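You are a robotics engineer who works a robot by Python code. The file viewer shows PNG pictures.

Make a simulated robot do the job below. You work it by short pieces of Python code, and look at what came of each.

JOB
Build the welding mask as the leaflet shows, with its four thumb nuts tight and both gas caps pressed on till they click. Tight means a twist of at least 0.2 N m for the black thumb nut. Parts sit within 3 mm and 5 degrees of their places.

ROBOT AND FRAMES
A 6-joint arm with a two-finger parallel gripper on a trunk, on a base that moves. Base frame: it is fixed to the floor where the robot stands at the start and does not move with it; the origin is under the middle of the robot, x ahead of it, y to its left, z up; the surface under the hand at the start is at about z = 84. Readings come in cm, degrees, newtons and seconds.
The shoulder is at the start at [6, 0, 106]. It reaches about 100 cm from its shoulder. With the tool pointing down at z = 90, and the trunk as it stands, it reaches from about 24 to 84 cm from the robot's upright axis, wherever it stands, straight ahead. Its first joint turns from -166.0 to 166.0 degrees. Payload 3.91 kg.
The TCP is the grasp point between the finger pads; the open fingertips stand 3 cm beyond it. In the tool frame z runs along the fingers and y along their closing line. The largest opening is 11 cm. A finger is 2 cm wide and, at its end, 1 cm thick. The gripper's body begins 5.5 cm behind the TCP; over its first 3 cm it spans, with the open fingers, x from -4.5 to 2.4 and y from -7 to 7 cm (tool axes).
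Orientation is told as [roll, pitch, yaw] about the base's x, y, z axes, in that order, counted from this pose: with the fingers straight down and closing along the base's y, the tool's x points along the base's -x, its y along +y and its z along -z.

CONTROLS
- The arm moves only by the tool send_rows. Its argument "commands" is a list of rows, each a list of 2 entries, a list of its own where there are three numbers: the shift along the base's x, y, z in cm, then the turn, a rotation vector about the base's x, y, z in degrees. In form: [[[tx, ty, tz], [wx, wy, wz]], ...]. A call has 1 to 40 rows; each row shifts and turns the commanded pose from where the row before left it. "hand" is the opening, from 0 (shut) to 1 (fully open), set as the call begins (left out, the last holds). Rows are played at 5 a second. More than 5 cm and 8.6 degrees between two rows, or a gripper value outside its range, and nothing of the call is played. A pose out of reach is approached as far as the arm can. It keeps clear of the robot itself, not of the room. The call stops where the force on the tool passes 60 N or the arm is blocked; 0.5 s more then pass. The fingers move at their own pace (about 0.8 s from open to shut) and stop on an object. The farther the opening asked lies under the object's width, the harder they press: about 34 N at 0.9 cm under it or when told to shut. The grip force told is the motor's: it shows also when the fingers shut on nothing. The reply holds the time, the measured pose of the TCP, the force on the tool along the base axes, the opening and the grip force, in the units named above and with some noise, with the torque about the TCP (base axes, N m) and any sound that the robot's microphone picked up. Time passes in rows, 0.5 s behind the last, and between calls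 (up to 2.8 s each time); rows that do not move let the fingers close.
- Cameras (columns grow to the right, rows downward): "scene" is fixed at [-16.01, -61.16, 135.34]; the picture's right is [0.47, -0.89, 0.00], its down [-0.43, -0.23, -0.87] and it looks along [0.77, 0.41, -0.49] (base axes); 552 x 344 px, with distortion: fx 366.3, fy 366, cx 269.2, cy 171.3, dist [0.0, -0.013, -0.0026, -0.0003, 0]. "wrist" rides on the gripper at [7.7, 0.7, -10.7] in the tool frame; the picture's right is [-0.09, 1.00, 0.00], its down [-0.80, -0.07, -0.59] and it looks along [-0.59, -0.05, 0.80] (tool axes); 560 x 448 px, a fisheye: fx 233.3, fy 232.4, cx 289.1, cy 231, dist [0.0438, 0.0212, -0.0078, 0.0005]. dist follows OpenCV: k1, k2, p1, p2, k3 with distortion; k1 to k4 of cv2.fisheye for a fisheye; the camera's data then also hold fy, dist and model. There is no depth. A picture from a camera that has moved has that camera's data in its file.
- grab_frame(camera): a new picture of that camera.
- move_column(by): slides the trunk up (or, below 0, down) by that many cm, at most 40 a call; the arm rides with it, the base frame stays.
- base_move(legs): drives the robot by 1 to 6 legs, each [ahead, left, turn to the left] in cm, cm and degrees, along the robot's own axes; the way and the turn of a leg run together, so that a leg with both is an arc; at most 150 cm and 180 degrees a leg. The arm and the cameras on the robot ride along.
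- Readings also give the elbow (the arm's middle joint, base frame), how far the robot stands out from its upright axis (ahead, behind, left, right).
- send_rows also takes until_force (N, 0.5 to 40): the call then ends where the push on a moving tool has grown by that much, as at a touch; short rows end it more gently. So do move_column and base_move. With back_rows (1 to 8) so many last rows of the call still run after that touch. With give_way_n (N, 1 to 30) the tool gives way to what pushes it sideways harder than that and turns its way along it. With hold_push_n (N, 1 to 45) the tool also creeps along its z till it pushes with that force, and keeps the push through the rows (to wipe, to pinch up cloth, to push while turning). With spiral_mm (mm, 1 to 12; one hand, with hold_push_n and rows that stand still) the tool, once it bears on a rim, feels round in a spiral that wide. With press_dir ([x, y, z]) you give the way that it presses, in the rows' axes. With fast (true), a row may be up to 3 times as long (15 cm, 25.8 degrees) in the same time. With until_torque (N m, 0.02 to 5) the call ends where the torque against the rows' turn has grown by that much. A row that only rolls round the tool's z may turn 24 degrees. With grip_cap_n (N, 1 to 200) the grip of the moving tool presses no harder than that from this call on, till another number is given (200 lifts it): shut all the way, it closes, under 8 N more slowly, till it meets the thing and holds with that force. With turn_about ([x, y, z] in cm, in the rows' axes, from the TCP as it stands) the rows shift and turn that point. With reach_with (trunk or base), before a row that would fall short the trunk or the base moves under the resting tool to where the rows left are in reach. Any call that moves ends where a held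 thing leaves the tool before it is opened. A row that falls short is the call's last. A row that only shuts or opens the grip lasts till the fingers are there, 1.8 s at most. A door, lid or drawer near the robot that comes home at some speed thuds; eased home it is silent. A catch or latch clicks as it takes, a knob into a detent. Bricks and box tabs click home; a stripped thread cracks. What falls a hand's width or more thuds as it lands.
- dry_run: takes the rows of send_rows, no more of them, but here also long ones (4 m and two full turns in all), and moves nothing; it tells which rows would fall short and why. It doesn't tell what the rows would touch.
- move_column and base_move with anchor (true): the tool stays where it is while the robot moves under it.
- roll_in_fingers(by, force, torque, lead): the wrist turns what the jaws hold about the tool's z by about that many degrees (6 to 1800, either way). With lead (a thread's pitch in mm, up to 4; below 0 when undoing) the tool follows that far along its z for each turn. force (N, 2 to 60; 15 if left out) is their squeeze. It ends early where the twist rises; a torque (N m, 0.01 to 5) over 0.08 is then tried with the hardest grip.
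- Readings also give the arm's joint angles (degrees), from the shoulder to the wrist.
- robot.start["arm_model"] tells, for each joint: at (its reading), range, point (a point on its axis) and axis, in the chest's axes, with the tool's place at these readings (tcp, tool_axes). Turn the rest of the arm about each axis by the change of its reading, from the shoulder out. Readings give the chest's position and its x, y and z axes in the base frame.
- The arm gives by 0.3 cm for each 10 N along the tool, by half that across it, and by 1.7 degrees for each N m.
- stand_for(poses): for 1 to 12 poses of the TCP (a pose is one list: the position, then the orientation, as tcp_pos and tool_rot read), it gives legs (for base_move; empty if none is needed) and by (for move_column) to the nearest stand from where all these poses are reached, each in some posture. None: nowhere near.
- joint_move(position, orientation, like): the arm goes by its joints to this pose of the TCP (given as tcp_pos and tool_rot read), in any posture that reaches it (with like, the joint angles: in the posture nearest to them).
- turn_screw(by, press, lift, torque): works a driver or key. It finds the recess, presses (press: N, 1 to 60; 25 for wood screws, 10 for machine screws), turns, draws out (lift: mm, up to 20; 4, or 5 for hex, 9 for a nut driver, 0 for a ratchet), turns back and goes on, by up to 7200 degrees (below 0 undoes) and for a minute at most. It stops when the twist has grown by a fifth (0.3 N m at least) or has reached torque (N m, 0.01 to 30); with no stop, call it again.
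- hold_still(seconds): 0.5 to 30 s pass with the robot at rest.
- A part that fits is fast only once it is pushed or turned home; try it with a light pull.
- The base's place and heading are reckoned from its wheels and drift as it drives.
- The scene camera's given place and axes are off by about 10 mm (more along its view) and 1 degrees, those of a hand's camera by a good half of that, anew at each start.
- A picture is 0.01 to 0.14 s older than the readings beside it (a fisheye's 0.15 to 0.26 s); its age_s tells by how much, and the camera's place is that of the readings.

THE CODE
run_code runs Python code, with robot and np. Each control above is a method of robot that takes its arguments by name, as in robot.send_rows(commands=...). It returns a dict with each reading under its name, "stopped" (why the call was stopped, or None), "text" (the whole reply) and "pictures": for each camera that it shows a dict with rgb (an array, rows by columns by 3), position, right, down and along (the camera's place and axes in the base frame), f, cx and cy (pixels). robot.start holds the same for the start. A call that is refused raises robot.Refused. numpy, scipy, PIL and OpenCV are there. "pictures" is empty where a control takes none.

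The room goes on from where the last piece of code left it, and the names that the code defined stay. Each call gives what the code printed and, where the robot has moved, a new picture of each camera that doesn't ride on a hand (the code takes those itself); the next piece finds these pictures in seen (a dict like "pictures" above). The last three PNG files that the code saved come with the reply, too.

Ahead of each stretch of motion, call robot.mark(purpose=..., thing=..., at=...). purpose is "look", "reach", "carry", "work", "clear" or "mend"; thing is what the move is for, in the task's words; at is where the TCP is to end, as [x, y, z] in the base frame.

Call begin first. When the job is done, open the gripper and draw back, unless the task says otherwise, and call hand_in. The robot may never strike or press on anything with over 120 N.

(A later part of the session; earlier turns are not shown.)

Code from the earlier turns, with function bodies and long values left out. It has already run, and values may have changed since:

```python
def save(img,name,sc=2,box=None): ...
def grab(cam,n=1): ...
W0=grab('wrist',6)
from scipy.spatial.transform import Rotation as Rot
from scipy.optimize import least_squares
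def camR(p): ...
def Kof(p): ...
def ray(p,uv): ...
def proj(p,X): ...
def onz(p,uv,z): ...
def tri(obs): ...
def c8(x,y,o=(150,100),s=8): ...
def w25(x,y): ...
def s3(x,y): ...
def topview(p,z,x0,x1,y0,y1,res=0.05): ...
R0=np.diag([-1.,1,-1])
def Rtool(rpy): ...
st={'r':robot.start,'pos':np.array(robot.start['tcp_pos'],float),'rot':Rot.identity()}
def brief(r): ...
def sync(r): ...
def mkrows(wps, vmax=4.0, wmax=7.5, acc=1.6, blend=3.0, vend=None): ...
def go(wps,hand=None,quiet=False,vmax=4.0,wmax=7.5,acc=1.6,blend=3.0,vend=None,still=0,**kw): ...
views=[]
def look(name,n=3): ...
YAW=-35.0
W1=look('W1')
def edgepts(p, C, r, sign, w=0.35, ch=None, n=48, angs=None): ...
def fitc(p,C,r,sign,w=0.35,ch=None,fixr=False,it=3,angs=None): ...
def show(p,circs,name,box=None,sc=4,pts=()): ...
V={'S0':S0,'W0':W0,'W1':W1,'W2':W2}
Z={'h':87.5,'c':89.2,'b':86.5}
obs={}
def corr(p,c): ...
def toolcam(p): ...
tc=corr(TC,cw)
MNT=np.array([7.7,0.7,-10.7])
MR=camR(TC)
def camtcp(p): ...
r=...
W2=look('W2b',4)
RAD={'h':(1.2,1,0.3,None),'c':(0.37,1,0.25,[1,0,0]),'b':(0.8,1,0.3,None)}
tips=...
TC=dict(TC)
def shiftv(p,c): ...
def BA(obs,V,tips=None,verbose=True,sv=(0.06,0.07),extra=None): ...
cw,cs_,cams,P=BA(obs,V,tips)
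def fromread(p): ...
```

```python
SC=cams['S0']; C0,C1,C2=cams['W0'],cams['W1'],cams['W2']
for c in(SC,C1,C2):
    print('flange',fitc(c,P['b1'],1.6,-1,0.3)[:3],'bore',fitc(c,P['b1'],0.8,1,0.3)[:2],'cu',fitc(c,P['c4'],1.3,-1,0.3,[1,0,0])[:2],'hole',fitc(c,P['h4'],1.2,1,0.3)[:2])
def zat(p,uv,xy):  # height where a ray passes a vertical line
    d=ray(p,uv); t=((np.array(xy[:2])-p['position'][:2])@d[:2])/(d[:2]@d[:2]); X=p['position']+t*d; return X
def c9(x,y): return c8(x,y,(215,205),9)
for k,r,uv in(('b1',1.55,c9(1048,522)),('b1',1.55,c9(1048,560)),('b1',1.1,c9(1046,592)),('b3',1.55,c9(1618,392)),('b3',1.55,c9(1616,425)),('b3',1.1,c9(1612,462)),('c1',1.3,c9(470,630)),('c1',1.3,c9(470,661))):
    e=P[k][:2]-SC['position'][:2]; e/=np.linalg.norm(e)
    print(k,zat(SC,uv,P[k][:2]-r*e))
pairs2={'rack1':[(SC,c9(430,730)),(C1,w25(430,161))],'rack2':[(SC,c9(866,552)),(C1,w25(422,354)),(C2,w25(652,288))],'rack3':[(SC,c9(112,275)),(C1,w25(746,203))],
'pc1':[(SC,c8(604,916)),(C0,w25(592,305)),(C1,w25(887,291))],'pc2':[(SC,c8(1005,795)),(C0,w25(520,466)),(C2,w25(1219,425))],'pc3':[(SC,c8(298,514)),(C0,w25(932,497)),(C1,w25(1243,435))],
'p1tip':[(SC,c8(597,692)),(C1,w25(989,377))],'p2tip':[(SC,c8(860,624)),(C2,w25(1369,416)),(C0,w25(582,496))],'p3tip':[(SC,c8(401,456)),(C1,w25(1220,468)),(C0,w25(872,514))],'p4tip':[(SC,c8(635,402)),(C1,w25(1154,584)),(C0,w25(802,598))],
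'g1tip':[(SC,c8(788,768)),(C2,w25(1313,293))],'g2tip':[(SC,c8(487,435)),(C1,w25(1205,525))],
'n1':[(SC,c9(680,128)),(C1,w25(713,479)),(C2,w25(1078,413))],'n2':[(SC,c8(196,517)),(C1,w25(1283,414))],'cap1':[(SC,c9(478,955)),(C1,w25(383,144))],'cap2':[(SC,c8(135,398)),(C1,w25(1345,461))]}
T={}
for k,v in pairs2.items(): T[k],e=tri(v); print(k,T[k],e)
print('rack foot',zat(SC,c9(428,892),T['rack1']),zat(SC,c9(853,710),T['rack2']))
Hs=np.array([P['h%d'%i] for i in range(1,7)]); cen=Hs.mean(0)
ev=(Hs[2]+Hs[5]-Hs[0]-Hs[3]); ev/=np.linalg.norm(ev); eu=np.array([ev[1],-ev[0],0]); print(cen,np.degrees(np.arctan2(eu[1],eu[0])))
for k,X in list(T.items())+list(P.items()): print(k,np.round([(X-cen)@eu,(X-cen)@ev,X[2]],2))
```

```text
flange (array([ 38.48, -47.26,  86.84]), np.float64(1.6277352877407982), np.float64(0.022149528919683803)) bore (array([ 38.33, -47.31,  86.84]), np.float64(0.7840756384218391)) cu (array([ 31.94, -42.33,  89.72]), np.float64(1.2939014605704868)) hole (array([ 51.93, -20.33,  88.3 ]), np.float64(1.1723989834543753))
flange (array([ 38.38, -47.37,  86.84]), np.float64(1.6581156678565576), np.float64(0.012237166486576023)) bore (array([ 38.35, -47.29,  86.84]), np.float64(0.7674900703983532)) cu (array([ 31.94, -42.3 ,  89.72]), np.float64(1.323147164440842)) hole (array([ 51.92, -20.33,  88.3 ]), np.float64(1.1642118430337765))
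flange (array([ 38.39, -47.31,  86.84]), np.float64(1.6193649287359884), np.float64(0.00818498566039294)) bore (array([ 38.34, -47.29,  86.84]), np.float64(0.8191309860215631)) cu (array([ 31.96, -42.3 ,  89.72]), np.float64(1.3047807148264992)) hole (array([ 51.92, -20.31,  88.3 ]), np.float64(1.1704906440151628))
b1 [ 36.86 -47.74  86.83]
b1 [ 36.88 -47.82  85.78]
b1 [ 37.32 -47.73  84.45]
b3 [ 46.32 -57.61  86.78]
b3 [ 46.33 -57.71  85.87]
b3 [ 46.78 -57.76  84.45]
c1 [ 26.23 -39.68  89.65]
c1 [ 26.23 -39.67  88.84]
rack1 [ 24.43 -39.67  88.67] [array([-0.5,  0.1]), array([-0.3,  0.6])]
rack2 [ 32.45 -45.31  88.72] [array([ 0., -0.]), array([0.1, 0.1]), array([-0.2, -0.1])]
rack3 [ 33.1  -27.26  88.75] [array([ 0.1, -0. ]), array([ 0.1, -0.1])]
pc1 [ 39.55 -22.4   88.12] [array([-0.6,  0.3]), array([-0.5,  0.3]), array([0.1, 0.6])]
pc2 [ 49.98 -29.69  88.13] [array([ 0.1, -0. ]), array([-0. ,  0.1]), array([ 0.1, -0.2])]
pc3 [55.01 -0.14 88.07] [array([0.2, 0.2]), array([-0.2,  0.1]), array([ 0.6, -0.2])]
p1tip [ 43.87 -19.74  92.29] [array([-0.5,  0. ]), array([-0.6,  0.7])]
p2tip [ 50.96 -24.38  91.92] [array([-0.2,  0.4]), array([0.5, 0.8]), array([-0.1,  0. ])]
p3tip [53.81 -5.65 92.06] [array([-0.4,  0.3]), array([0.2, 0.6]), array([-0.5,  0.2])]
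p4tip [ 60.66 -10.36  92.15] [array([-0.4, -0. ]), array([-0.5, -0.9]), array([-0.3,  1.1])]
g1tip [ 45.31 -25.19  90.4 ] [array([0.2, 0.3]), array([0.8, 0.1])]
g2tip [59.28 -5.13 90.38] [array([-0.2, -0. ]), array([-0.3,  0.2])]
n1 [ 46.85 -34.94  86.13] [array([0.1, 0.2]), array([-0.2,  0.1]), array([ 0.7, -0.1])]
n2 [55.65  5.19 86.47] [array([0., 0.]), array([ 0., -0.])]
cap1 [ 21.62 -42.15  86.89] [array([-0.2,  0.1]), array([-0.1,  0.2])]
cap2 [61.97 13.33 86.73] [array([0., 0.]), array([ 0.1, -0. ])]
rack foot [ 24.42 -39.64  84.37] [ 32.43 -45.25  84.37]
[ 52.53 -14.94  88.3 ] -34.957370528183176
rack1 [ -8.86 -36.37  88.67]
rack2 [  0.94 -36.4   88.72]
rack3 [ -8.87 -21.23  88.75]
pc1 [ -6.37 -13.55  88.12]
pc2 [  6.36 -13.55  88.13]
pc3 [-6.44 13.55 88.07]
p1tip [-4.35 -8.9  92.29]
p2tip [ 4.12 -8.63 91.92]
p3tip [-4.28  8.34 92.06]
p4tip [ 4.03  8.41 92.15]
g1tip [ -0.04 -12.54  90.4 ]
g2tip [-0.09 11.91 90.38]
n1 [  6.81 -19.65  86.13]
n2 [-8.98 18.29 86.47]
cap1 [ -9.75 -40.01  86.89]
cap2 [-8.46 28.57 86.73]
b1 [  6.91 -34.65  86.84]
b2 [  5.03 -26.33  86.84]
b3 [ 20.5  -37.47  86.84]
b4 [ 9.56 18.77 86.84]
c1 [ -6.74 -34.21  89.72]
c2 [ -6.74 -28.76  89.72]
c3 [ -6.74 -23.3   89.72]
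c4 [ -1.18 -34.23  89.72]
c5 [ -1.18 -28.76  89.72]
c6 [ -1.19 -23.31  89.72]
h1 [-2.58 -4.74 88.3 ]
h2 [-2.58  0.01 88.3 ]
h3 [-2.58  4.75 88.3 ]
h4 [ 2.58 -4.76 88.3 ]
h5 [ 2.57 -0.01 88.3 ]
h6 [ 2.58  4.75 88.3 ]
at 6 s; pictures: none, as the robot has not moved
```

```python
def cam(n=2): 
    p=grab('wrist',n); q=corr(p,cw); q['raw']=p; q['tcp'],q['rpy']=camtcp(p); q['r']=st['r']; return q
def sync(r):
    st['r']=r; t,e=camtcp(grab('wrist')); st['pos']=t; st['rpy']=e; st['rot']=Rot.from_euler('xyz',e,degrees=True)
def brief(r):
    print('t',r.get('time'),'tcp',st['pos'],st['rpy'].round(1),'F',r.get('ft_force'),'M',r.get('moment'),'gap',r.get('finger_gap'),'grip',r.get('grip_force'),'stopped',r.get('stopped'))
    ex=[l for l in r['text'].split('\n') if not l.startswith(('time','tcp_pos','tool_rot','ft_force','moment','finger_gap','grip_force','joint angles','elbow','trunk travel','robot x','stands out','chest','joints allow'))]
    if ex: print('  ',ex)
Z3=[[0,0,0],[0,0,0]]
def rows(cmds,quiet=False,**kw):
    r=robot.send_rows(commands=cmds,**kw); sync(r)
    if not quiet: brief(r)
    return r
def go(wps,hand=None,quiet=False,vmax=4.0,wmax=7.5,acc=1.6,blend=3.0,vend=None,still=0,**kw):
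    rw,pe,qe=mkrows(wps,vmax,wmax,acc,blend,vend)
    if hand is not None: kw['hand']=hand
    return rows(rw+[Z3]*still,quiet,**kw)
def grip(h,**kw): return rows([Z3],hand=h,**kw)
sync(st['r']); print(st['pos'],st['rpy'])
b=P['b1']
robot.mark(purpose='reach',thing='white bush',at=[b[0],b[1],89.0])
go([([b[0],b[1],92.5],YAW),([b[0],b[1],88.95],YAW)],vmax=2.5,vend=0.8,still=1)
c=cam(3); views.append(c); G1=c
f=fitc(c,P['b1'],0.82,1,0.3); print(f[:3], f[0]-c['tcp'])
print(fitc(c,P['b1'],1.6,-1,0.3,angs=np.arange(-35-80,-35+81,8))[:3])
show(c,[f[:2],(f[0],1.6)],'a.png',box=(200,140,380,290),sc=7)
```

```text
[ 37.52 -46.48  97.25] [  0.09   0.04 -34.95]
t 7.3 tcp [ 38.4  -47.57  88.92] [  0.1   0.  -34.9] F [-0.5, -0.1, 0.2] M [0.0, -0.02, 0.0] gap 5.17 grip 0.0 stopped None
(array([ 38.34, -47.37,  86.84]), np.float64(0.911571239860544), np.float64(0.011350719610124349)) [-0.06  0.19 -2.08]
(array([ 38.38, -47.39,  86.84]), np.float64(1.5110481397778255), np.float64(0.004812604651965868))
at 7 s; pictures: scene, a.png
```

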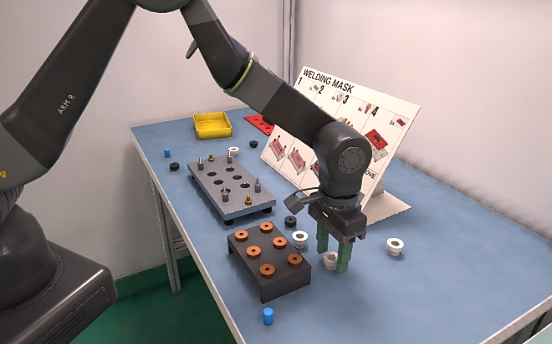

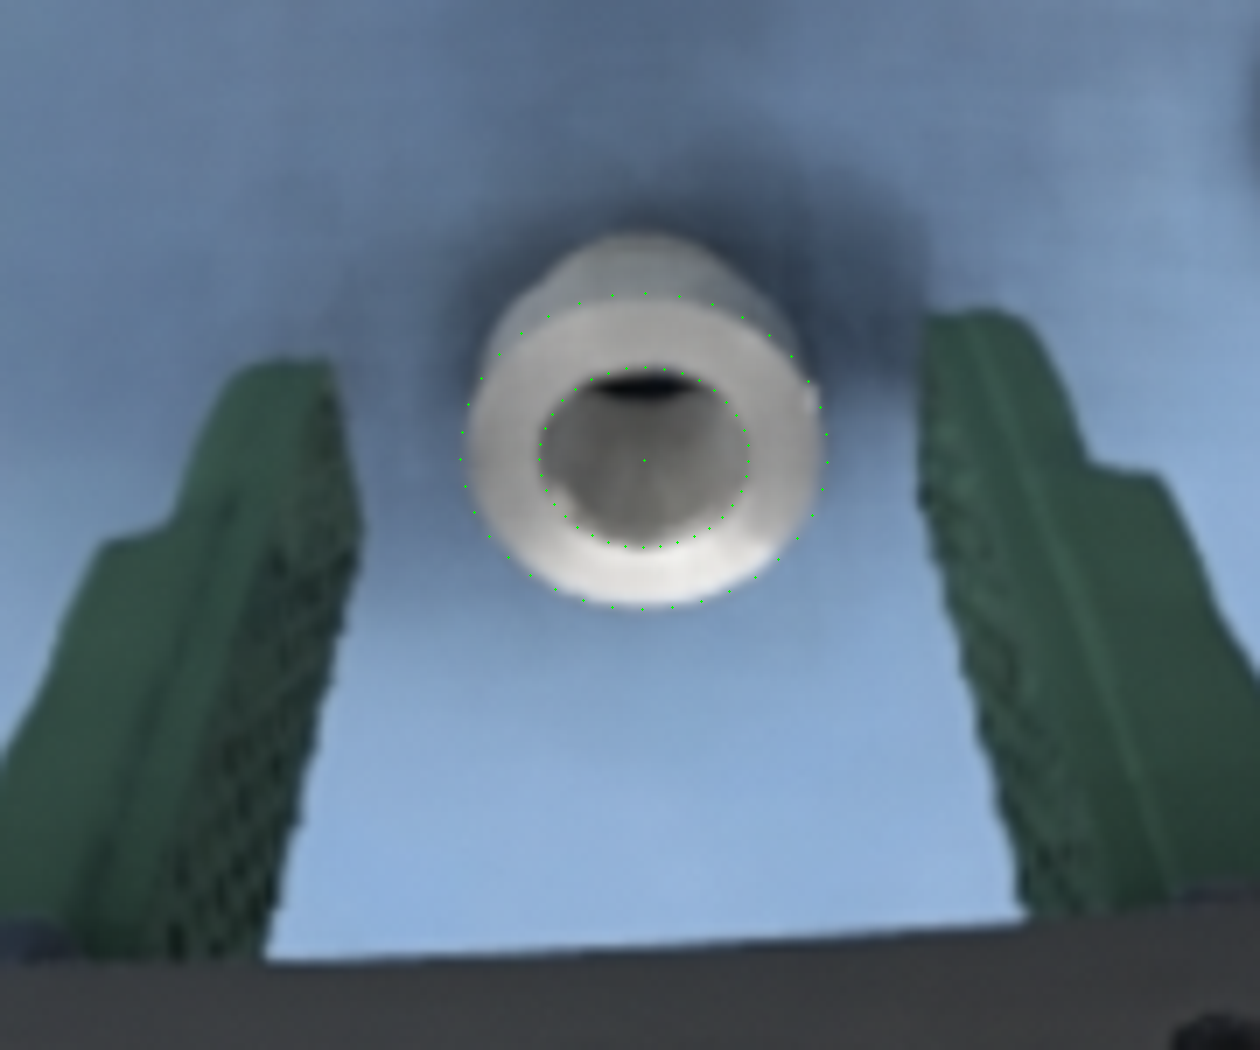

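```python
print(st['r']['tcp_pos'])
def tool_of(c,X):
    Rt=Rtool(c['rpy']); return Rt.T@(np.array(X)-c['tcp'])
def base_of(c,x): return c['tcp']+Rtool(c['rpy'])@np.array(x)
r=grip(0.2); print(r['tcp_pos'])
c=cam(3); f=fitc(c,P['b1'],0.9,1,0.3); print(f[:3], tool_of(c,f[0])); inh=tool_of(c,f[0])
h=P['h4']
robot.mark(purpose='carry',thing='white bush',at=[h[0],h[1],91.4])
p0=st['pos'].copy()
r=go([([p0[0],p0[1],99.5],YAW),([h[0],h[1],99.5],YAW),([h[0],h[1],95.0],YAW)],still=2,blend=5); print(r['tcp_pos'])
c=cam(3); views.append(c); H1=c
save(c['rgb'],'a.png',2.5)
cs=[]
for k in ['h%d'%i for i in range(1,7)]:
    f=fitc(c,P[k],1.18,1,0.35)
    if f: print(k,f[:3],f[0]-P[k]); cs.append(f[:2])
f=fitc(c,base_of(c,inh),0.9,1,0.3); print(f[:3],tool_of(c,f[0])); cs.append(f[:2])
show(c,cs,'b.png',sc=5)
```

```text
[38.5, -47.7, 88.79]
t 8.3 tcp [ 38.42 -47.58  88.93] [  0.1   0.1 -34.9] F [0.4, -0.7, -0.7] M [-0.01, -0.01, 0.0] gap 3.03 grip 29.4 stopped None
   ['mean force: [-0.19, -0.2, -0.03]']
[38.53, -47.71, 88.8]
(array([ 38.43, -47.63,  86.84]), np.float64(0.9192660466105657), np.float64(0.022009430515615214)) [-0.04 -0.04  2.09]
t 11.5 tcp [ 51.93 -20.45  94.94] [ -0.    0.1 -35. ] F [-0.2, 0.4, 0.2] M [0.01, -0.03, 0.04] gap 3.03 grip 28.8 stopped None
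   ['mean force: [-0.11, -0.22, -0.47]']
[52.11, -20.38, 94.75]
h1 (array([ 47.88, -17.43,  88.3 ]), np.float64(1.2145121665426915), np.float64(0.0040827326468282354)) [ 0.18 -0.08  0.  ]
h2 (array([ 50.6 , -13.52,  88.3 ]), np.float64(1.209857914514672), np.float64(0.0049787376660404)) [ 0.18 -0.07  0.  ]
h3 (array([53.32, -9.64, 88.3 ]), np.float64(1.203907423487944), np.float64(0.008141771036469736)) [ 0.17 -0.07  0.  ]
h4 (array([ 52.11, -20.4 ,  88.3 ]), np.float64(1.2273825844997541), np.float64(0.009104155691062932)) [ 0.19 -0.07  0.  ]
h5 (array([ 54.81, -16.48,  88.3 ]), np.float64(1.202919934039366), np.float64(0.005469748492179183)) [ 0.17 -0.06  0.  ]
h6 (array([ 57.53, -12.59,  88.3 ]), np.float64(1.1962756185622136), np.float64(0.01058000236999701)) [ 0.16 -0.06  0.  ]
(array([ 51.86, -20.45,  92.85]), np.float64(0.8550265579823498), np.float64(0.02943916308551603)) [ 0.05 -0.04  2.09]
at 12 s; pictures: scene, a.png, b.png
```

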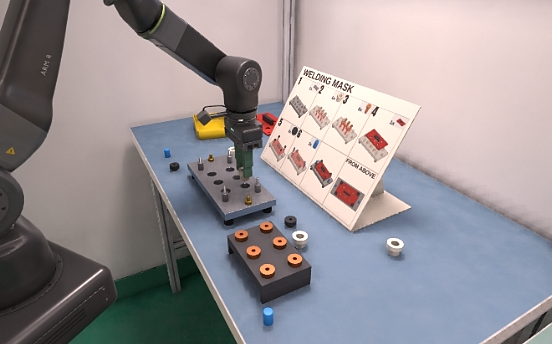

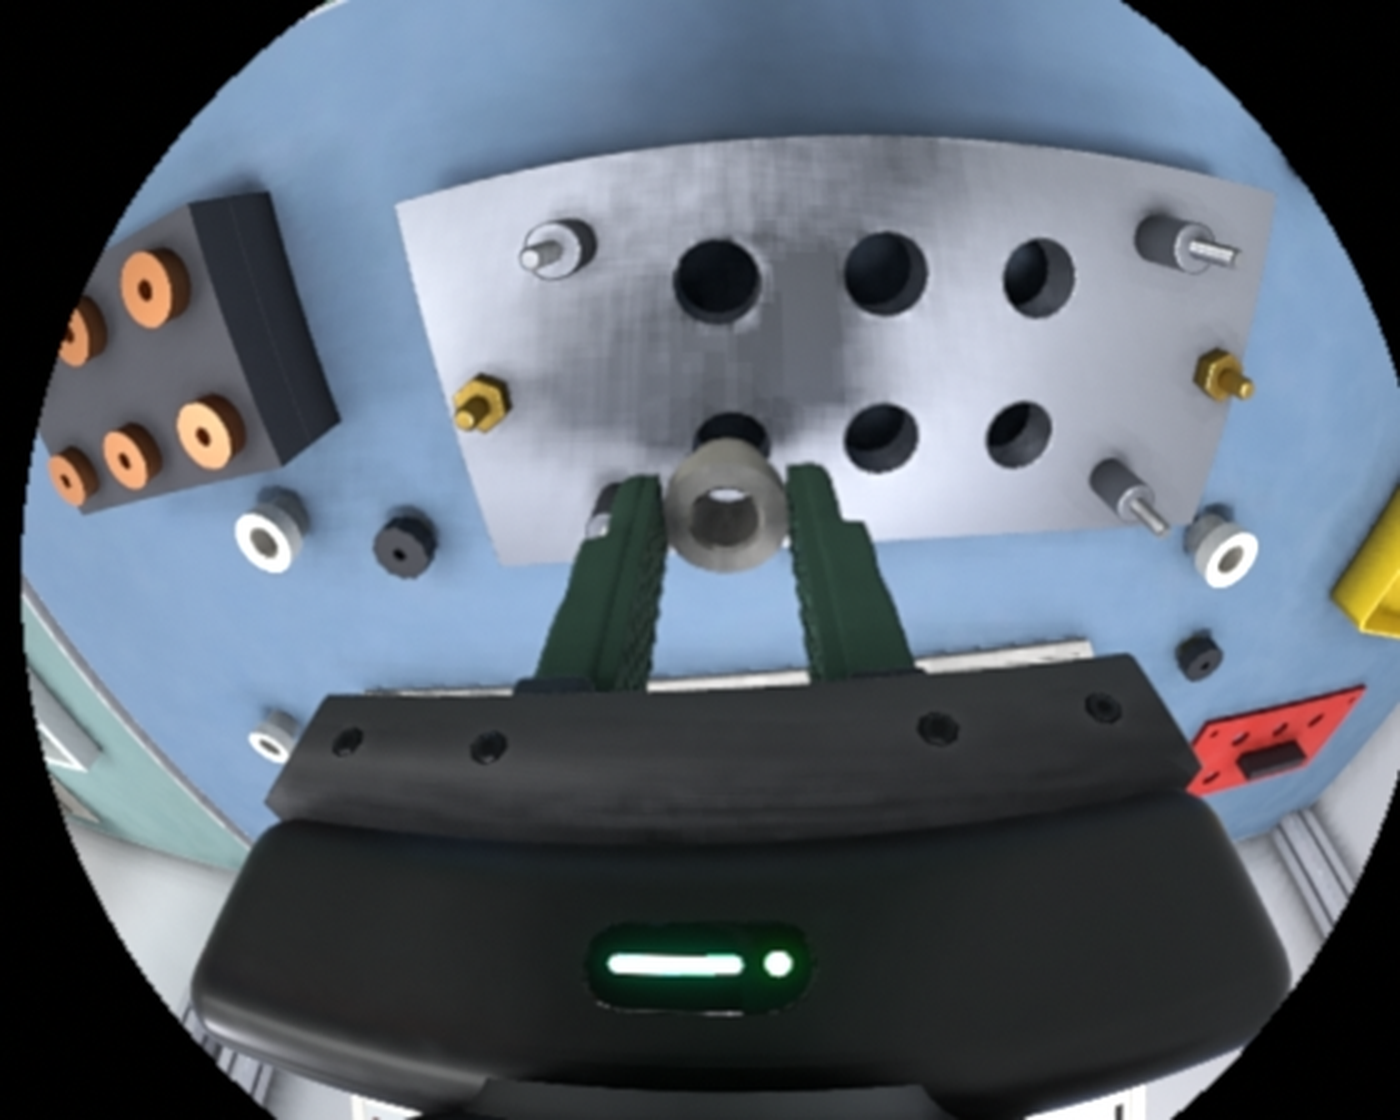

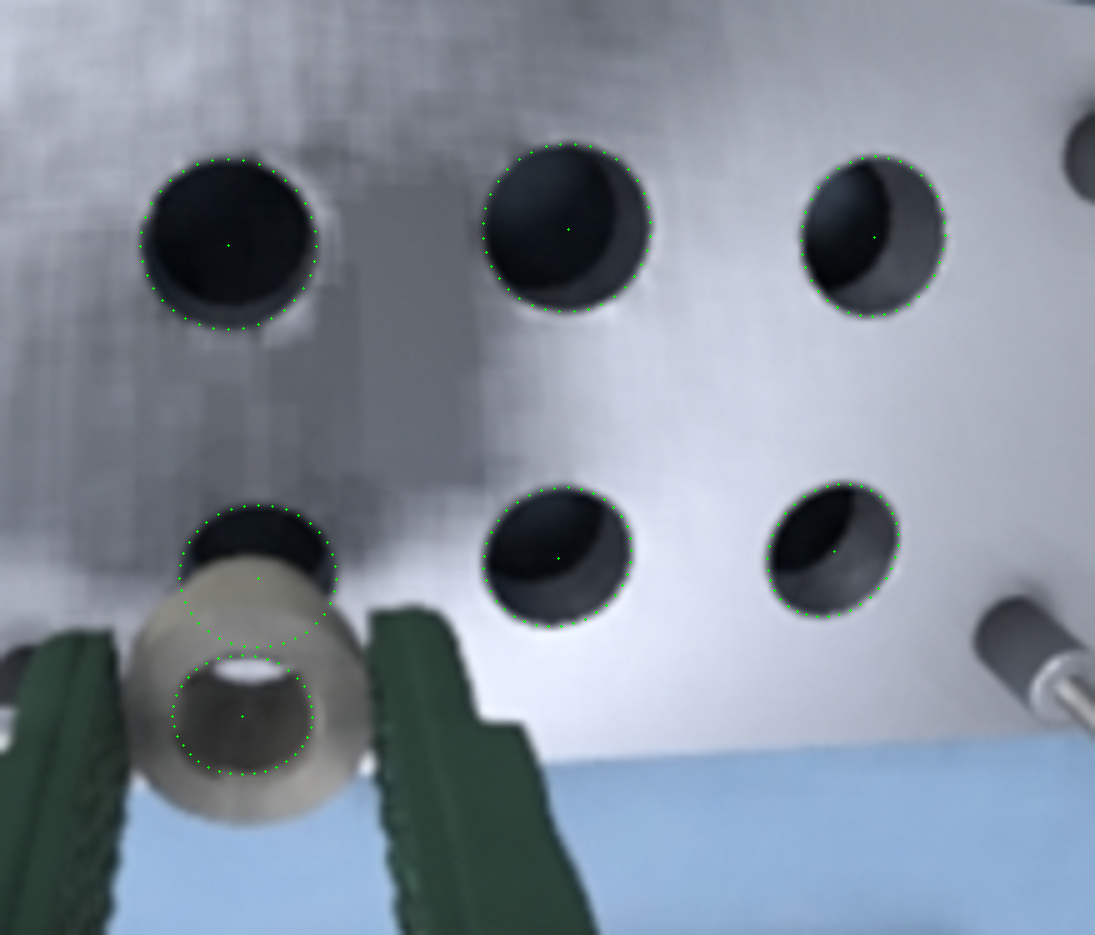

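```python
def addview(name,c,items):
    V[name]=c['raw']
    for k,(X,r0,sg,w,ch) in items.items():
        f=fitc(c,X,r0,sg,w,ch)
        if f: obs[(name,k)]=proj(c,f[0]); print(k,f[0],round(f[1],2),round(f[2],3))
it={k:(P[k]+[0.18,-0.07,0],1.2,1,0.25,None) for k in('h1','h2','h3','h5','h6')}
it.update({k:(onz(H1,w25(*uv),P[k][2]),0.82,1,0.3,None) for k,uv in dict(b2=(263,542),b4=(1230,560)).items()})
it.update({k:(onz(H1,w25(*uv),P[k][2]),0.37,1,0.25,[1,0,0]) for k,uv in dict(c3=(145,290),c6=(203,437),c5=(124,461)).items()})
addview('W4',H1,it)
addview('W3',G1,{'b1':(P['b1'],0.9,1,0.3,None)})
cw,cs_,cams,P=BA(obs,V,tips,sv=(0.08,0.08))
c=corr(H1['raw'],cw); c['tcp'],c['rpy']=H1['tcp'],H1['rpy']
X=base_of(c,[0,0,2.09])
f=fitc(c,X,1.55,0,0.2,angs=np.arange(-35-62,-35+63,4),fixr=True); print(f[:3],tool_of(c,f[0]))
f=fitc(c,X,1.55,0,0.2,angs=np.arange(-35-62,-35+63,4)); print(f[:3],tool_of(c,f[0]))
f2=fitc(c,base_of(c,[0,0,4.5]),1.15,-1,0.2,angs=np.arange(145-50,145+51,4),fixr=True); print(f2[:3],tool_of(c,f2[0]))
f3=fitc(c,P['h4'],1.21,1,0.25,angs=np.arange(145-90,145+91,4),fixr=True); print(f3[:3],tool_of(c,f3[0]))
for k in('h1','h2','h5'): print(fitc(c,P[k],1.2,1,0.3)[0]-P[k])
show(c,[f[:2],f2[:2],f3[:2]],'a.png',box=(250,150,335,240),sc=12)
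```

```text
h1 [ 47.88 -17.43  88.3 ] 1.21 0.004
h2 [ 50.6  -13.52  88.3 ] 1.21 0.005
h3 [53.32 -9.64 88.3 ] 1.2 0.008
h5 [ 54.81 -16.48  88.3 ] 1.2 0.005
h6 [ 57.53 -12.59  88.3 ] 1.2 0.011
b2 [ 41.74 -39.42  86.84] 0.78 0.009
b4 [71.28 -5.1  86.84] 0.75 0.01
c3 [ 33.86 -30.21  89.72] 0.35 0.005
c6 [ 38.4  -33.39  89.72] 0.34 0.008
c5 [ 35.27 -37.86  89.72] 0.33 0.007
b1 [ 38.34 -47.37  86.84] 0.91 0.011
cost 16.787021855001512 wrist [ 0.04 -0.01  0.6   0.21  0.32  0.31] +- [0.03 0.06 0.14 0.12 0.11 0.12]
scene [ 0.58 -0.54  1.25 -0.3  -0.71 -0.8 ] +- [0.2  0.19 0.23 0.1  0.15 0.11]
views [[ 0.05  0.03  0.01  0.04 -0.   -0.04]
 [ 0.   -0.03 -0.07 -0.02 -0.01  0.03]
 [ 0.01 -0.07  0.05 -0.05  0.02 -0.01]
 [-0.09  0.04  0.    0.01  0.01 -0.  ]
 [ 0.    0.02 -0.01  0.    0.    0.  ]]
tip [0.18 0.95 2.99]
rms px 0.05880928181454078 z sd [0.17 0.16 0.17]
[ 0.    0.18  0.11  0.62 -0.36  0.04  0.21 -0.35  0.02  0.08 -0.01 -0.66  0.07 -0.39  0.02  0.33]
{'b1': [38.37, -47.37, 86.77], 'b2': [41.61, -39.46, 86.77], 'b3': [47.9, -57.51, 86.77], 'b4': [71.31, -5.05, 86.77], 'c1': [27.41, -39.15, 89.66], 'c2': [30.56, -34.67, 89.66], 'c3': [33.7, -30.2, 89.66], 'c4': [31.97, -42.36, 89.66], 'c5': [35.11, -37.88, 89.66], 'c6': [38.25, -33.4, 89.66], 'h1': [47.8, -17.38, 88.23], 'h2': [50.54, -13.47, 88.23], 'h3': [53.27, -9.58, 88.23], 'h4': [52.02, -20.36, 88.23], 'h5': [54.76, -16.45, 88.23], 'h6': [57.5, -12.54, 88.23]}
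(array([ 51.99, -20.48,  92.85]), 1.55, np.float64(0.008055305301374216)) [-0.07  0.01  2.09]
(array([ 51.98, -20.47,  92.85]), np.float64(1.56117360074797), np.float64(0.00820426500893856)) [-0.06  0.01  2.09]
(array([ 51.94, -20.42,  90.44]), 1.15, np.float64(0.005343624897824695)) [0.01 0.03 4.5 ]
(array([ 52.12, -20.4 ,  88.23]), 1.21, np.float64(0.00717389337434482)) [-0.13  0.15  6.71]
[ 0.09 -0.05  0.  ]
[ 0.09 -0.04  0.  ]
[ 0.09 -0.04  0.  ]
at 12 s; pictures: a.png
```

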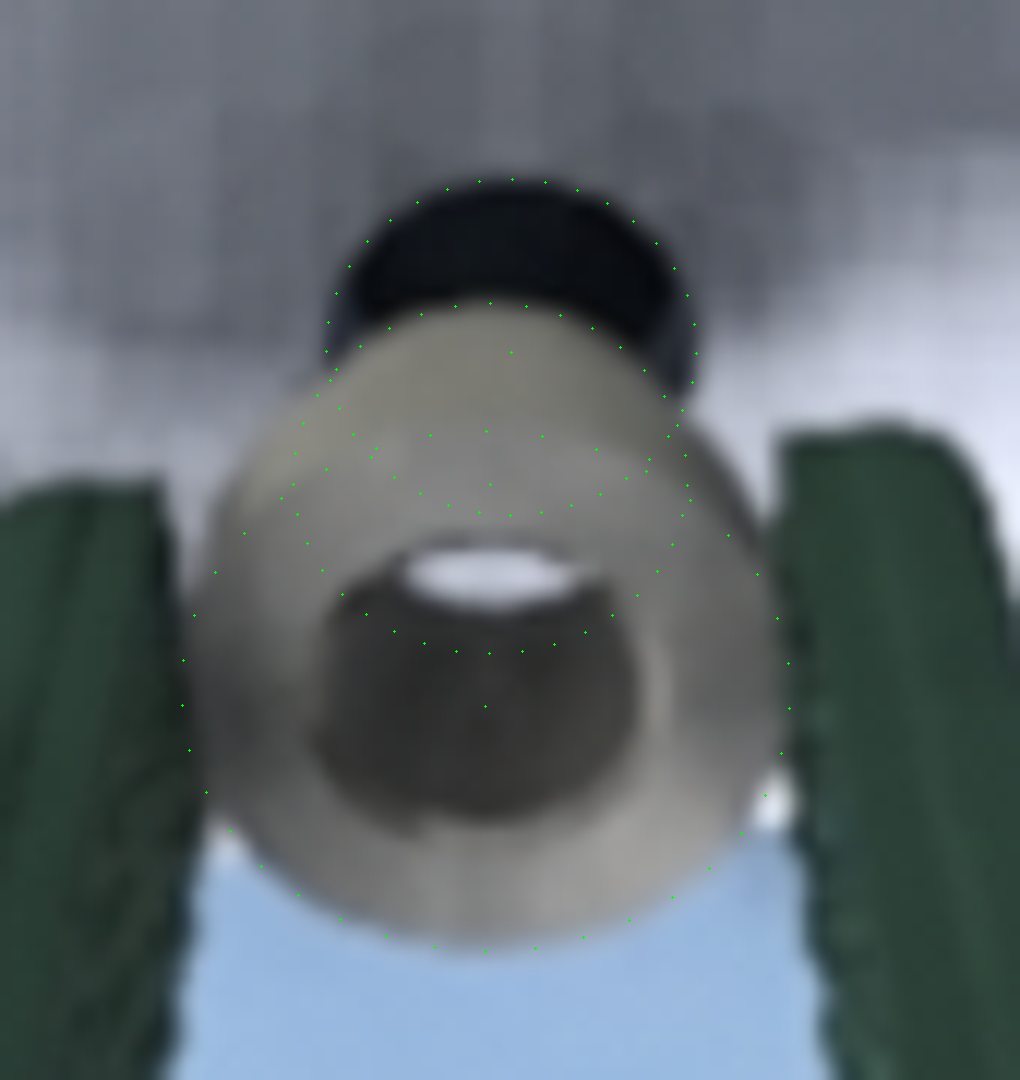

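```python
robot.mark(purpose='carry',thing='white bush',at=[52.1,-20.4,91.3])
r=rows([[[0.1,0.02,-0.6],[0,0,0]],[[0.06,0.02,-0.8],[0,0,0]],[[0,0,-0.45],[0,0,0]],Z3,Z3])
c=cam(2)
d=np.mean([fitc(c,P[k],1.2,1,0.3)[0]-P[k] for k in('h1','h2','h5')],0)
print(d,tool_of(c,P['h4']+d),r['tcp_pos'])
save(c['rgb'],'a.png',8,(230,130,355,240))
```

```text
t 12.7 tcp [ 52.05 -20.35  93.1 ] [ -0.1   0.1 -34.9] F [-0.7, -0.7, -0.4] M [0.0, 0.03, -0.01] gap 3.03 grip 29.2 stopped None
   ['mean force: [0.0, 0.09, -0.22]']
[-0.03  0.08  0.  ] [0.08 0.03 4.87] [52.27, -20.47, 92.86]
at 13 s; pictures: scene, a.png
```

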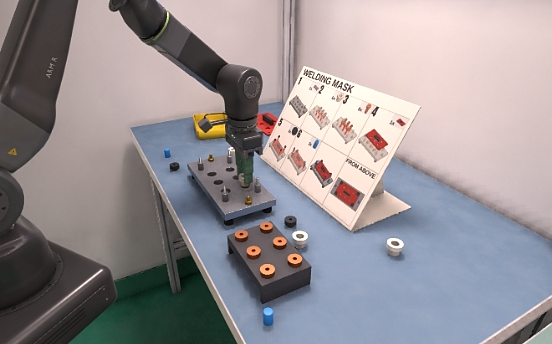

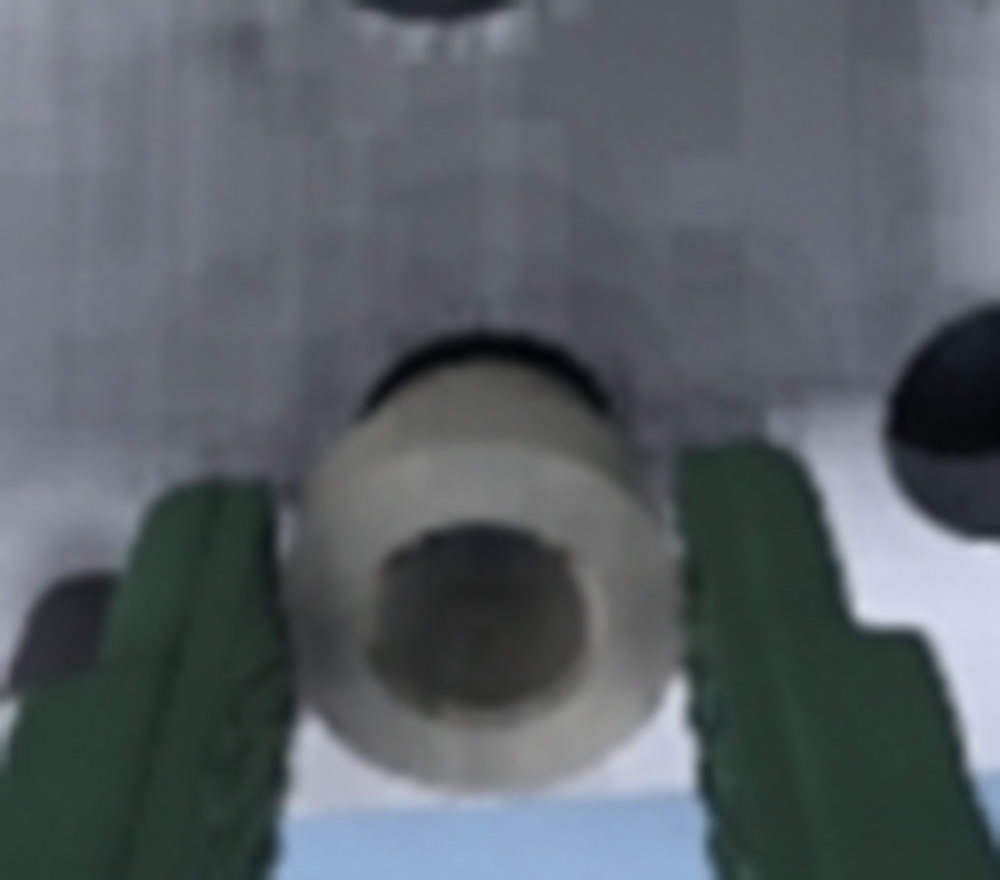

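```python
r=rows([[[-0.04,0.03,-0.25],[0,0,0]]]+[[[0,0,-0.3],[0,0,0]]]*6,until_force=6)
print(r['tcp_pos'])
c=cam(2)
d=np.mean([fitc(c,P[k],1.2,1,0.3)[0]-P[k] for k in('h1','h2','h5')],0)
print(d,tool_of(c,P['h4']+d))
save(c['rgb'],'a.png',8,(230,130,355,240))
```

```text
t 14.8 tcp [ 52.1  -20.27  91.19] [ -0.    0.2 -34.9] F [-2.3, -1.3, -0.9] M [-0.02, 0.09, -0.01] gap 3.03 grip 28.5 stopped stopped in row 7: the force on the tool changed by as much as was asked; the commanded pose now lies on the row's line, as far along as the tool got
   ["stopped in row 7: the force on the tool changed by as much as was asked; the commanded pose now lies on the row's line, as far along as the tool got"]
[52.25, -20.35, 91.16]
[0.01 0.1  0.  ] [ 0.06 -0.02  2.95]
at 15 s; pictures: scene, a.png
```

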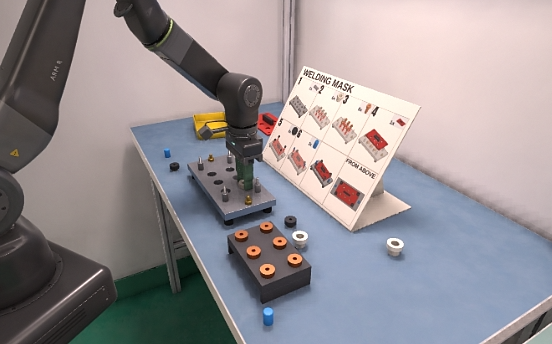

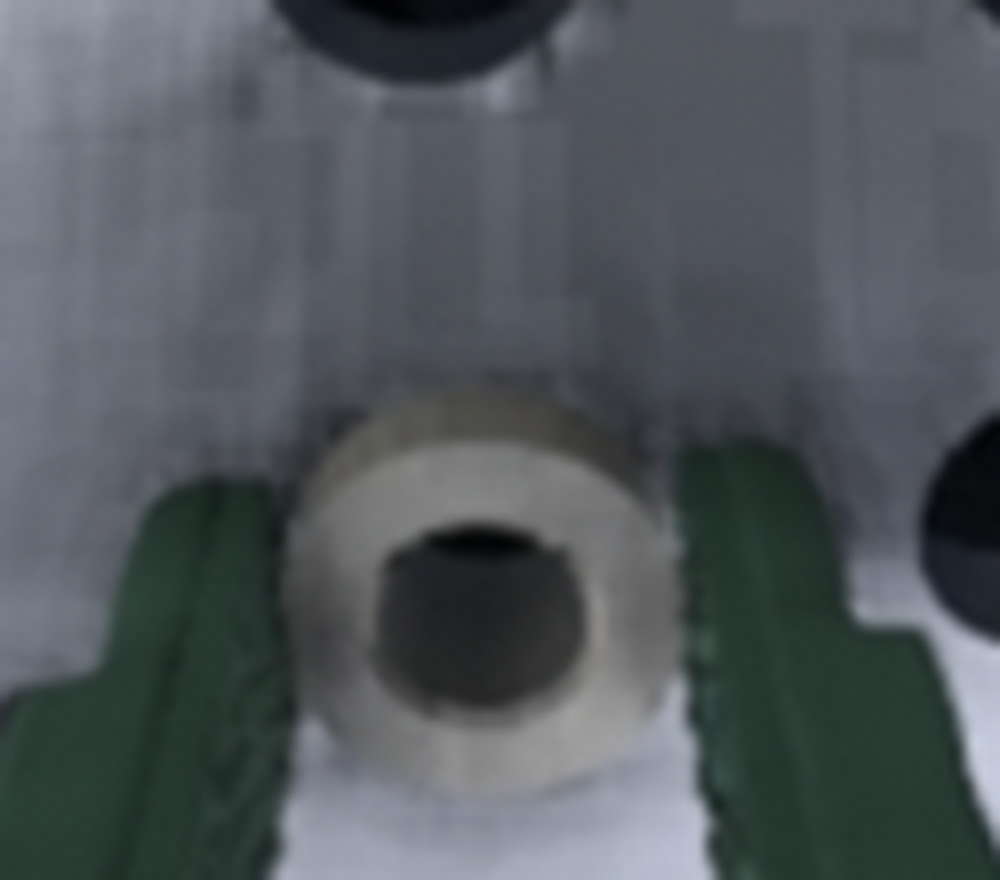

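```python
ZT=84.43; ZB=86.77; ZP=88.23
def leave(wps,hand,**kw):
    rw,pe,qe=mkrows(wps,kw.pop('vmax',4.0),7.5,kw.pop('acc',1.4),kw.pop('blend',4.0),kw.pop('vend',None))
    return rows([Z3]+rw+[Z3]*kw.pop('still',2),hand=hand,**kw)
def up(z,yaw=None): return ([st['pos'][0],st['pos'][1],z],yaw)
def find_bush(X,w=0.4,name=None):
    c=cam(2); f=fitc(c,[X[0],X[1],ZB],0.87,1,w); g=fitc(c,f[0],1.57,0,0.2,angs=np.arange(st['rpy'][2]-70,st['rpy'][2]+71,5))
    print('bore',f[:3],'flange',g[:3],'tool',tool_of(c,f[0]))
    if name: show(c,[f[:2],g[:2]],name,sc=6)
    return f[0],c
def pick_bush(X,yaw=YAW):
    go([([X[0],X[1],91.0],yaw),([X[0],X[1],89.05],yaw)],vmax=2.0,vend=0.8,quiet=True)
    r=grip(0.2); st['zg']=st['pos'][2]; return r
robot.mark(purpose='clear',thing='white bush',at=[52.1,-20.3,97])
b=P['b2']
rw,_,_=mkrows([up(97.5,YAW),([b[0],b[1],97.5],YAW),([b[0],b[1],93],YAW)],blend=4)
robot.mark(purpose='reach',thing='white bush',at=[b[0],b[1],89.05])
leave([up(97.5,YAW),([b[0],b[1],97.5],YAW),([b[0],b[1],93],YAW)],0.4)
X,c=find_bush(b,name='a.png'); save(c['rgb'],'b.png',2)
```

```text
t 18.3 tcp [ 41.47 -39.5   93.12] [ -0.2  -0.  -35.3] F [-0.1, -0.1, 0.5] M [-0.01, 0.0, -0.01] gap 4.45 grip 0.0 stopped None
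   ['mean force: [0.3, 0.08, -0.2]']
bore (array([ 41.52, -39.57,  86.77]), np.float64(0.8293306607854992), np.float64(0.028911365575105208)) flange (array([ 41.58, -39.55,  86.77]), np.float64(1.5905589570932925), np.float64(0.00426046445804662)) tool [-0.07 -0.01  6.35]
at 18 s; pictures: scene, a.png, b.png
```

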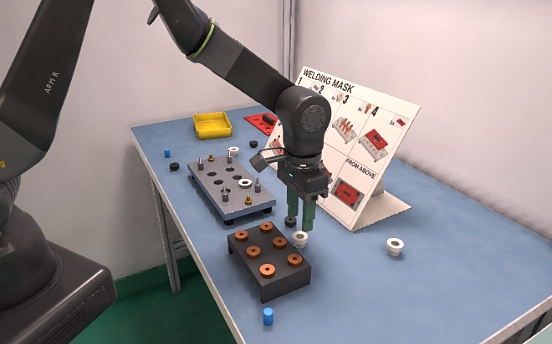

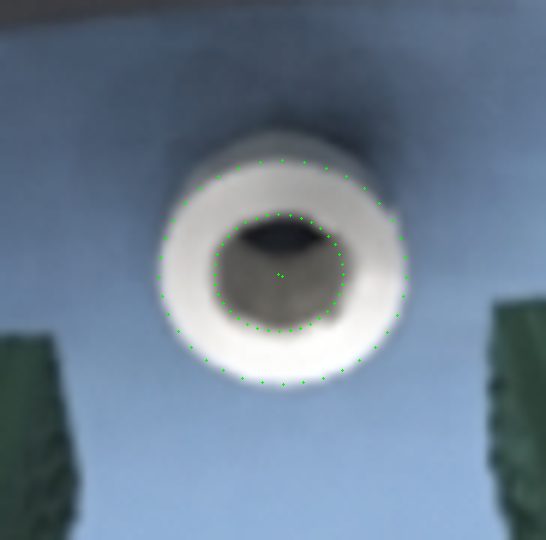

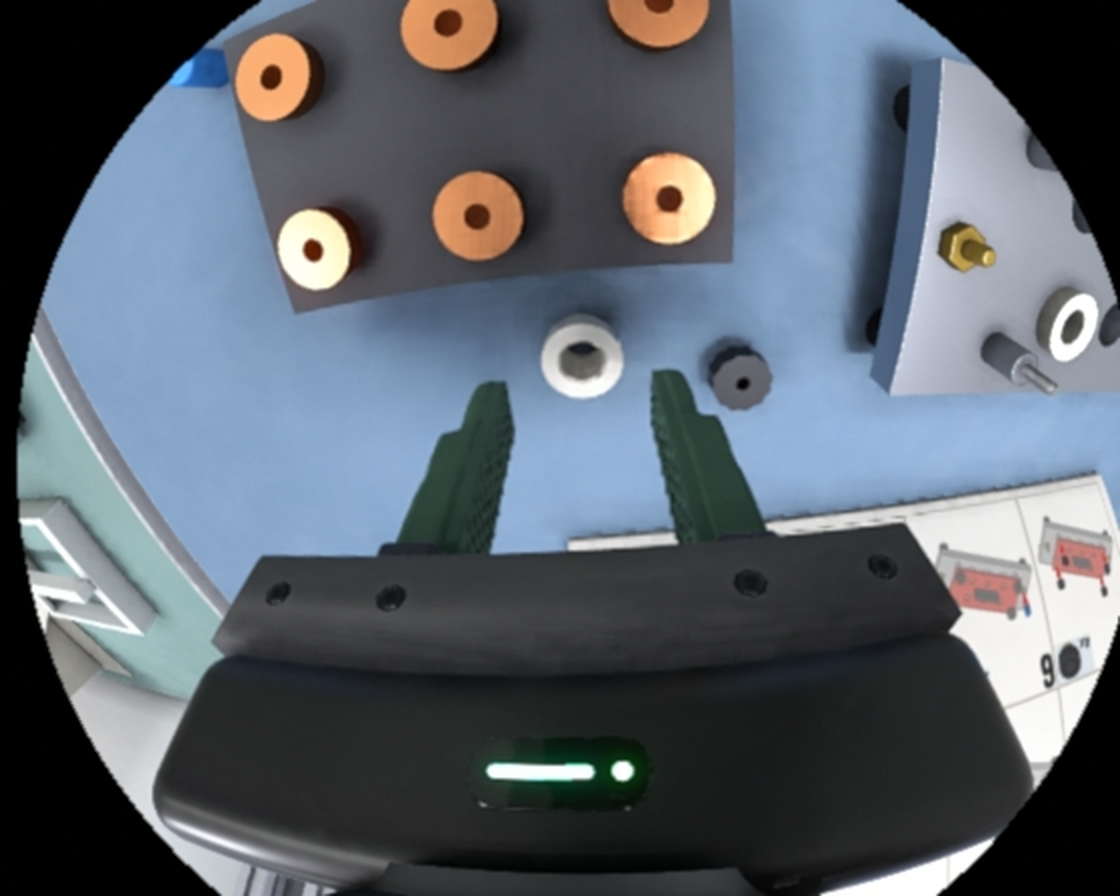

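```python
pick_bush(np.array([41.56,-39.55]))
HK=['h%d'%i for i in range(1,7)]; filled={'h4'}
def carry_to(h,zh,zt=98.5,yaw=YAW,via=()):
    return go([up(zt,None)]+list(via)+[([h[0],h[1],zt],yaw),([h[0],h[1],zh],yaw)],still=2,blend=4,vend=1.0)
def plate_off(c,target,verbose=True):
    ds=[];y=c['rpy'][2]
    for k in HK:
        t=tool_of(c,P[k]); uv=proj(c,P[k])
        if k==target or uv[1]<25: continue
        if t[0]<2 and abs(t[1])<6: continue   # beside the fingers
        if t[0]<-2: continue
        if k in filled: f=fitc(c,P[k]+[0,0,0.92],1.57,-1,0.25,angs=None); 
        else: f=fitc(c,P[k],1.2,1,0.3)
        if f is None: continue
        d=(f[0]-P[k])[:2]
        if verbose: print('  ',k,'bush' if k in filled else 'hole',d,round(f[1],2),round(f[2],3))
        if f[2]<0.02: ds.append((k in filled,d))
    e=[d for fl,d in ds if not fl] or [d for fl,d in ds]
    return np.r_[np.median(e,0),0] if e else None
def measure_bush(target,name='a.png'):
    c=cam(3); y=c['rpy'][2]; d=plate_off(c,target)
    f2=fitc(c,base_of(c,[0,0,st['zg']-ZT]),1.15,-1,0.22,angs=np.arange(y+180-45,y+180+46,3),fixr=True)
    f=fitc(c,base_of(c,[0,0,st['zg']-ZB]),1.55,0,0.25,angs=np.arange(y-62,y+63,4),fixr=True)
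    f3=fitc(c,P[target]+(d if d is not None else 0),1.21,1,0.2,angs=np.arange(y+180-55,y+180+56,3),fixr=True)
    print('stem',tool_of(c,f2[0]),round(f2[2],3),'flange',tool_of(c,f[0]),round(f[2],3),'hole arc',tool_of(c,f3[0]),round(f3[2],3),'hole by others',None if d is None else tool_of(c,P[target]+d))
    show(c,[f[:2],f2[:2],f3[:2]],name,box=(230,130,355,240),sc=7)
    return c,(f3[0] if d is None else P[target]+d)-f2[0]
h=P['h5']; robot.mark(purpose='carry',thing='white bush',at=[h[0],h[1],91.3])
carry_to(h,93.9)
c,dl=measure_bush('h5'); print(dl)
```

```text
t 20.3 tcp [ 41.69 -39.38  89.05] [ -0.   -0.  -34.8] F [0.3, 1.0, 0.9] M [-0.01, -0.03, 0.02] gap 3.07 grip 28.4 stopped None
   ['mean force: [0.12, 0.19, 0.14]']
t 24.0 tcp [ 54.59 -16.63  93.85] [  0.   -0.  -35.3] F [0.4, 0.1, -0.5] M [0.03, 0.0, -0.03] gap 3.06 grip 28.4 stopped None
   ['mean force: [0.05, -0.12, -0.52]']
   h1 hole [-0.13  0.09] 1.21 0.004
   h2 hole [-0.1   0.04] 1.21 0.005
   h3 hole [-0.09  0.01] 1.21 0.004
stem [-0.01 -0.02  4.62] 0.008 flange [-0.12 -0.    2.28] 0.008 hole arc [0.11 0.17 5.62] 0.005 hole by others [0.08 0.21 5.62]
[ 0.07  0.24 -1.  ]
at 24 s; pictures: scene, a.png
```

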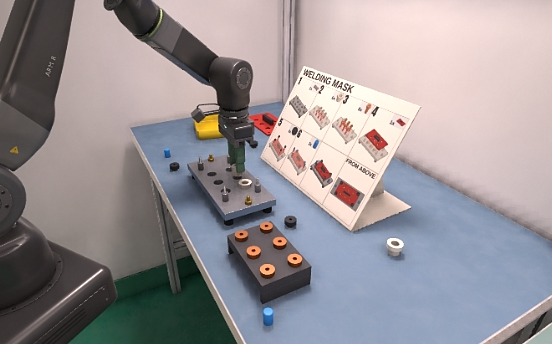

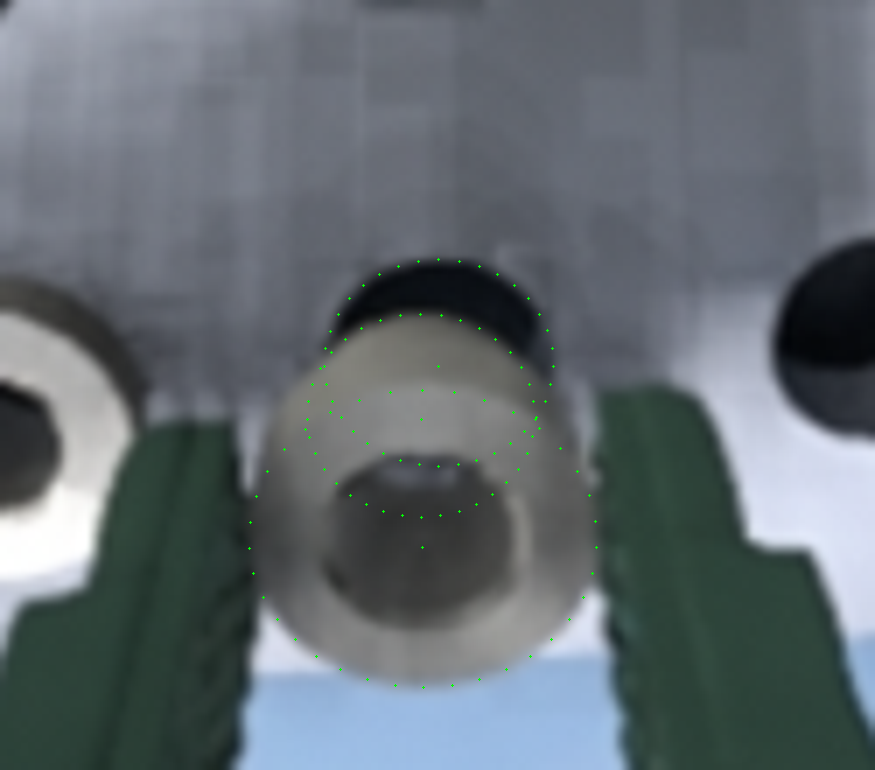

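```python
def refine(c,ob,verbose=True,st_=0.15,sr=0.15):
    # ob: list of (X true, uv, sigma px); returns camera+tcp corrected so that the model points fit
    def mk(x):
        q=dict(c); Rm=Rot.from_rotvec(np.radians(x[3:])).as_matrix()
        q['position']=c['tcp']+x[:3]+Rm@(c['position']-c['tcp']); q['tcp']=c['tcp']+x[:3]
        for k in('right','down','along'): q[k]=Rm@c[k]
        q['rpy']=Rot.from_matrix(Rm@Rot.from_euler('xyz',c['rpy'],degrees=True).as_matrix()).as_euler('xyz',degrees=True)
        return q
    X=np.array([o[0] for o in ob]);U=np.array([o[1] for o in ob]);S=np.array([o[2] for o in ob])[:,None]
    so=least_squares(lambda x:np.r_[((proj(mk(x),X)-U)/S).ravel(),x[:3]/st_,x[3:]/sr],np.zeros(6),loss='soft_l1')
    if verbose: print('  pose fix',so.x,'res px',(so.fun[:-6].reshape(-1,2)*S).round(1).tolist())
    return mk(so.x)
def visible(c,X,r=1.3):
    # crude test against the gripper's outline in the wrist picture
    uv=proj(c,X); g=st['r']['finger_gap']
    d=np.linalg.norm(np.array(X)-c['position']); rp=r*233/d
    if np.hypot(uv[0]-289,uv[1]-231)>278-rp or uv[1]<rp+2 or uv[1]>262-rp: return False
    if uv[1]>183-rp and abs(uv[0]-290)<(g/2+1.6)*17+rp+max(0,uv[1]-200)*0.45: return False
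    return True
def plate_obs(c,skip=()):
    ob=[]
    for k in HK:
        if k in skip: continue
        X=P[k]+([0,0,0.92] if k in filled else 0)
        if not visible(c,X,1.5): continue
        f=fitc(c,X,0.85,1,0.3) if k in filled else fitc(c,X,1.2,1,0.3)
        if f and f[2]<0.035: ob.append((X,proj(c,f[0]),0.6 if k in filled else 0.15))
    return ob
def measure_bush(target,name='a.png'):
    c=cam(3); y=c['rpy'][2]; ob=plate_obs(c,[target])
    c=refine(c,ob) if ob else c
    f3=fitc(c,P[target],1.21,1,0.22,angs=np.arange(y+180-55,y+180+56,3),fixr=True)
    c=refine(c,ob+[(P[target],proj(c,f3[0]),0.3)],st_=0.1)
    f2=fitc(c,base_of(c,[0,0,st['zg']-ZT]),1.15,-1,0.22,angs=np.arange(y+180-45,y+180+46,3),fixr=True)
    f=fitc(c,base_of(c,[0,0,st['zg']-ZB]),1.55,0,0.25,angs=np.arange(y-62,y+63,4),fixr=True)
    print('stem',tool_of(c,f2[0]),round(f2[2],3),'flange',tool_of(c,f[0]),round(f[2],3),'hole',tool_of(c,P[target]))
    show(c,[f[:2],f2[:2],(P[target],1.21)],name,box=(230,130,355,240),sc=7)
    return c,P[target]-f2[0]
c,dl=measure_bush('h5'); print(dl)
def insert(dl,depth,F=6,step=0.35):
    dz=-dl[2]
    a=min(0.45,dz*0.4)
    cm=[[[dl[0]*0.7,dl[1]*0.7,-a*0.8],[0,0,0]],[[dl[0]*0.3,dl[1]*0.3,-a],[0,0,0]]]
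    rest=dz+depth-1.8*a; n=int(np.ceil(rest/step))
    cm+=[[[0,0,-rest/n],[0,0,0]]]*n
    z0=st['pos'][2]; r=rows([[[float(v) for v in a],b] for a,b in cm],until_force=F)
    print('went in by',round(z0-st['pos'][2]-dz,2)); return r
insert(dl,1.75)
c=cam(2); save(c['rgb'],'b.png',6,(200,110,385,250))
```

```text
pose fix [ 0.12 -0.01  0.07 -0.03  0.02  0.39] res px [[-0.0, 0.2], [0.1, -0.1], [-0.0, -0.0]]
  pose fix [ 0.01  0.01  0.   -0.02  0.02  0.06] res px [[-0.0, 0.1], [0.0, -0.2], [-0.0, 0.0], [0.1, 0.0]]
stem [-0.01 -0.02  4.62] 0.006 flange [-0.12 -0.    2.28] 0.01 hole [0.08 0.17 5.7 ]
[ 0.04  0.21 -1.07]
t 26.3 tcp [ 54.74 -16.3   91.44] [  0.2   0.1 -35.2] F [0.8, 2.3, 0.4] M [0.15, 0.01, -0.01] gap 3.06 grip 28.0 stopped stopped in row 8: the force on the tool changed by as much as was asked; the commanded pose now lies on the row's line, as far along as the tool got
   ["stopped in row 8: the force on the tool changed by as much as was asked; the commanded pose now lies on the row's line, as far along as the tool got"]
went in by 1.34
at 26 s; pictures: scene, a.png, b.png
```

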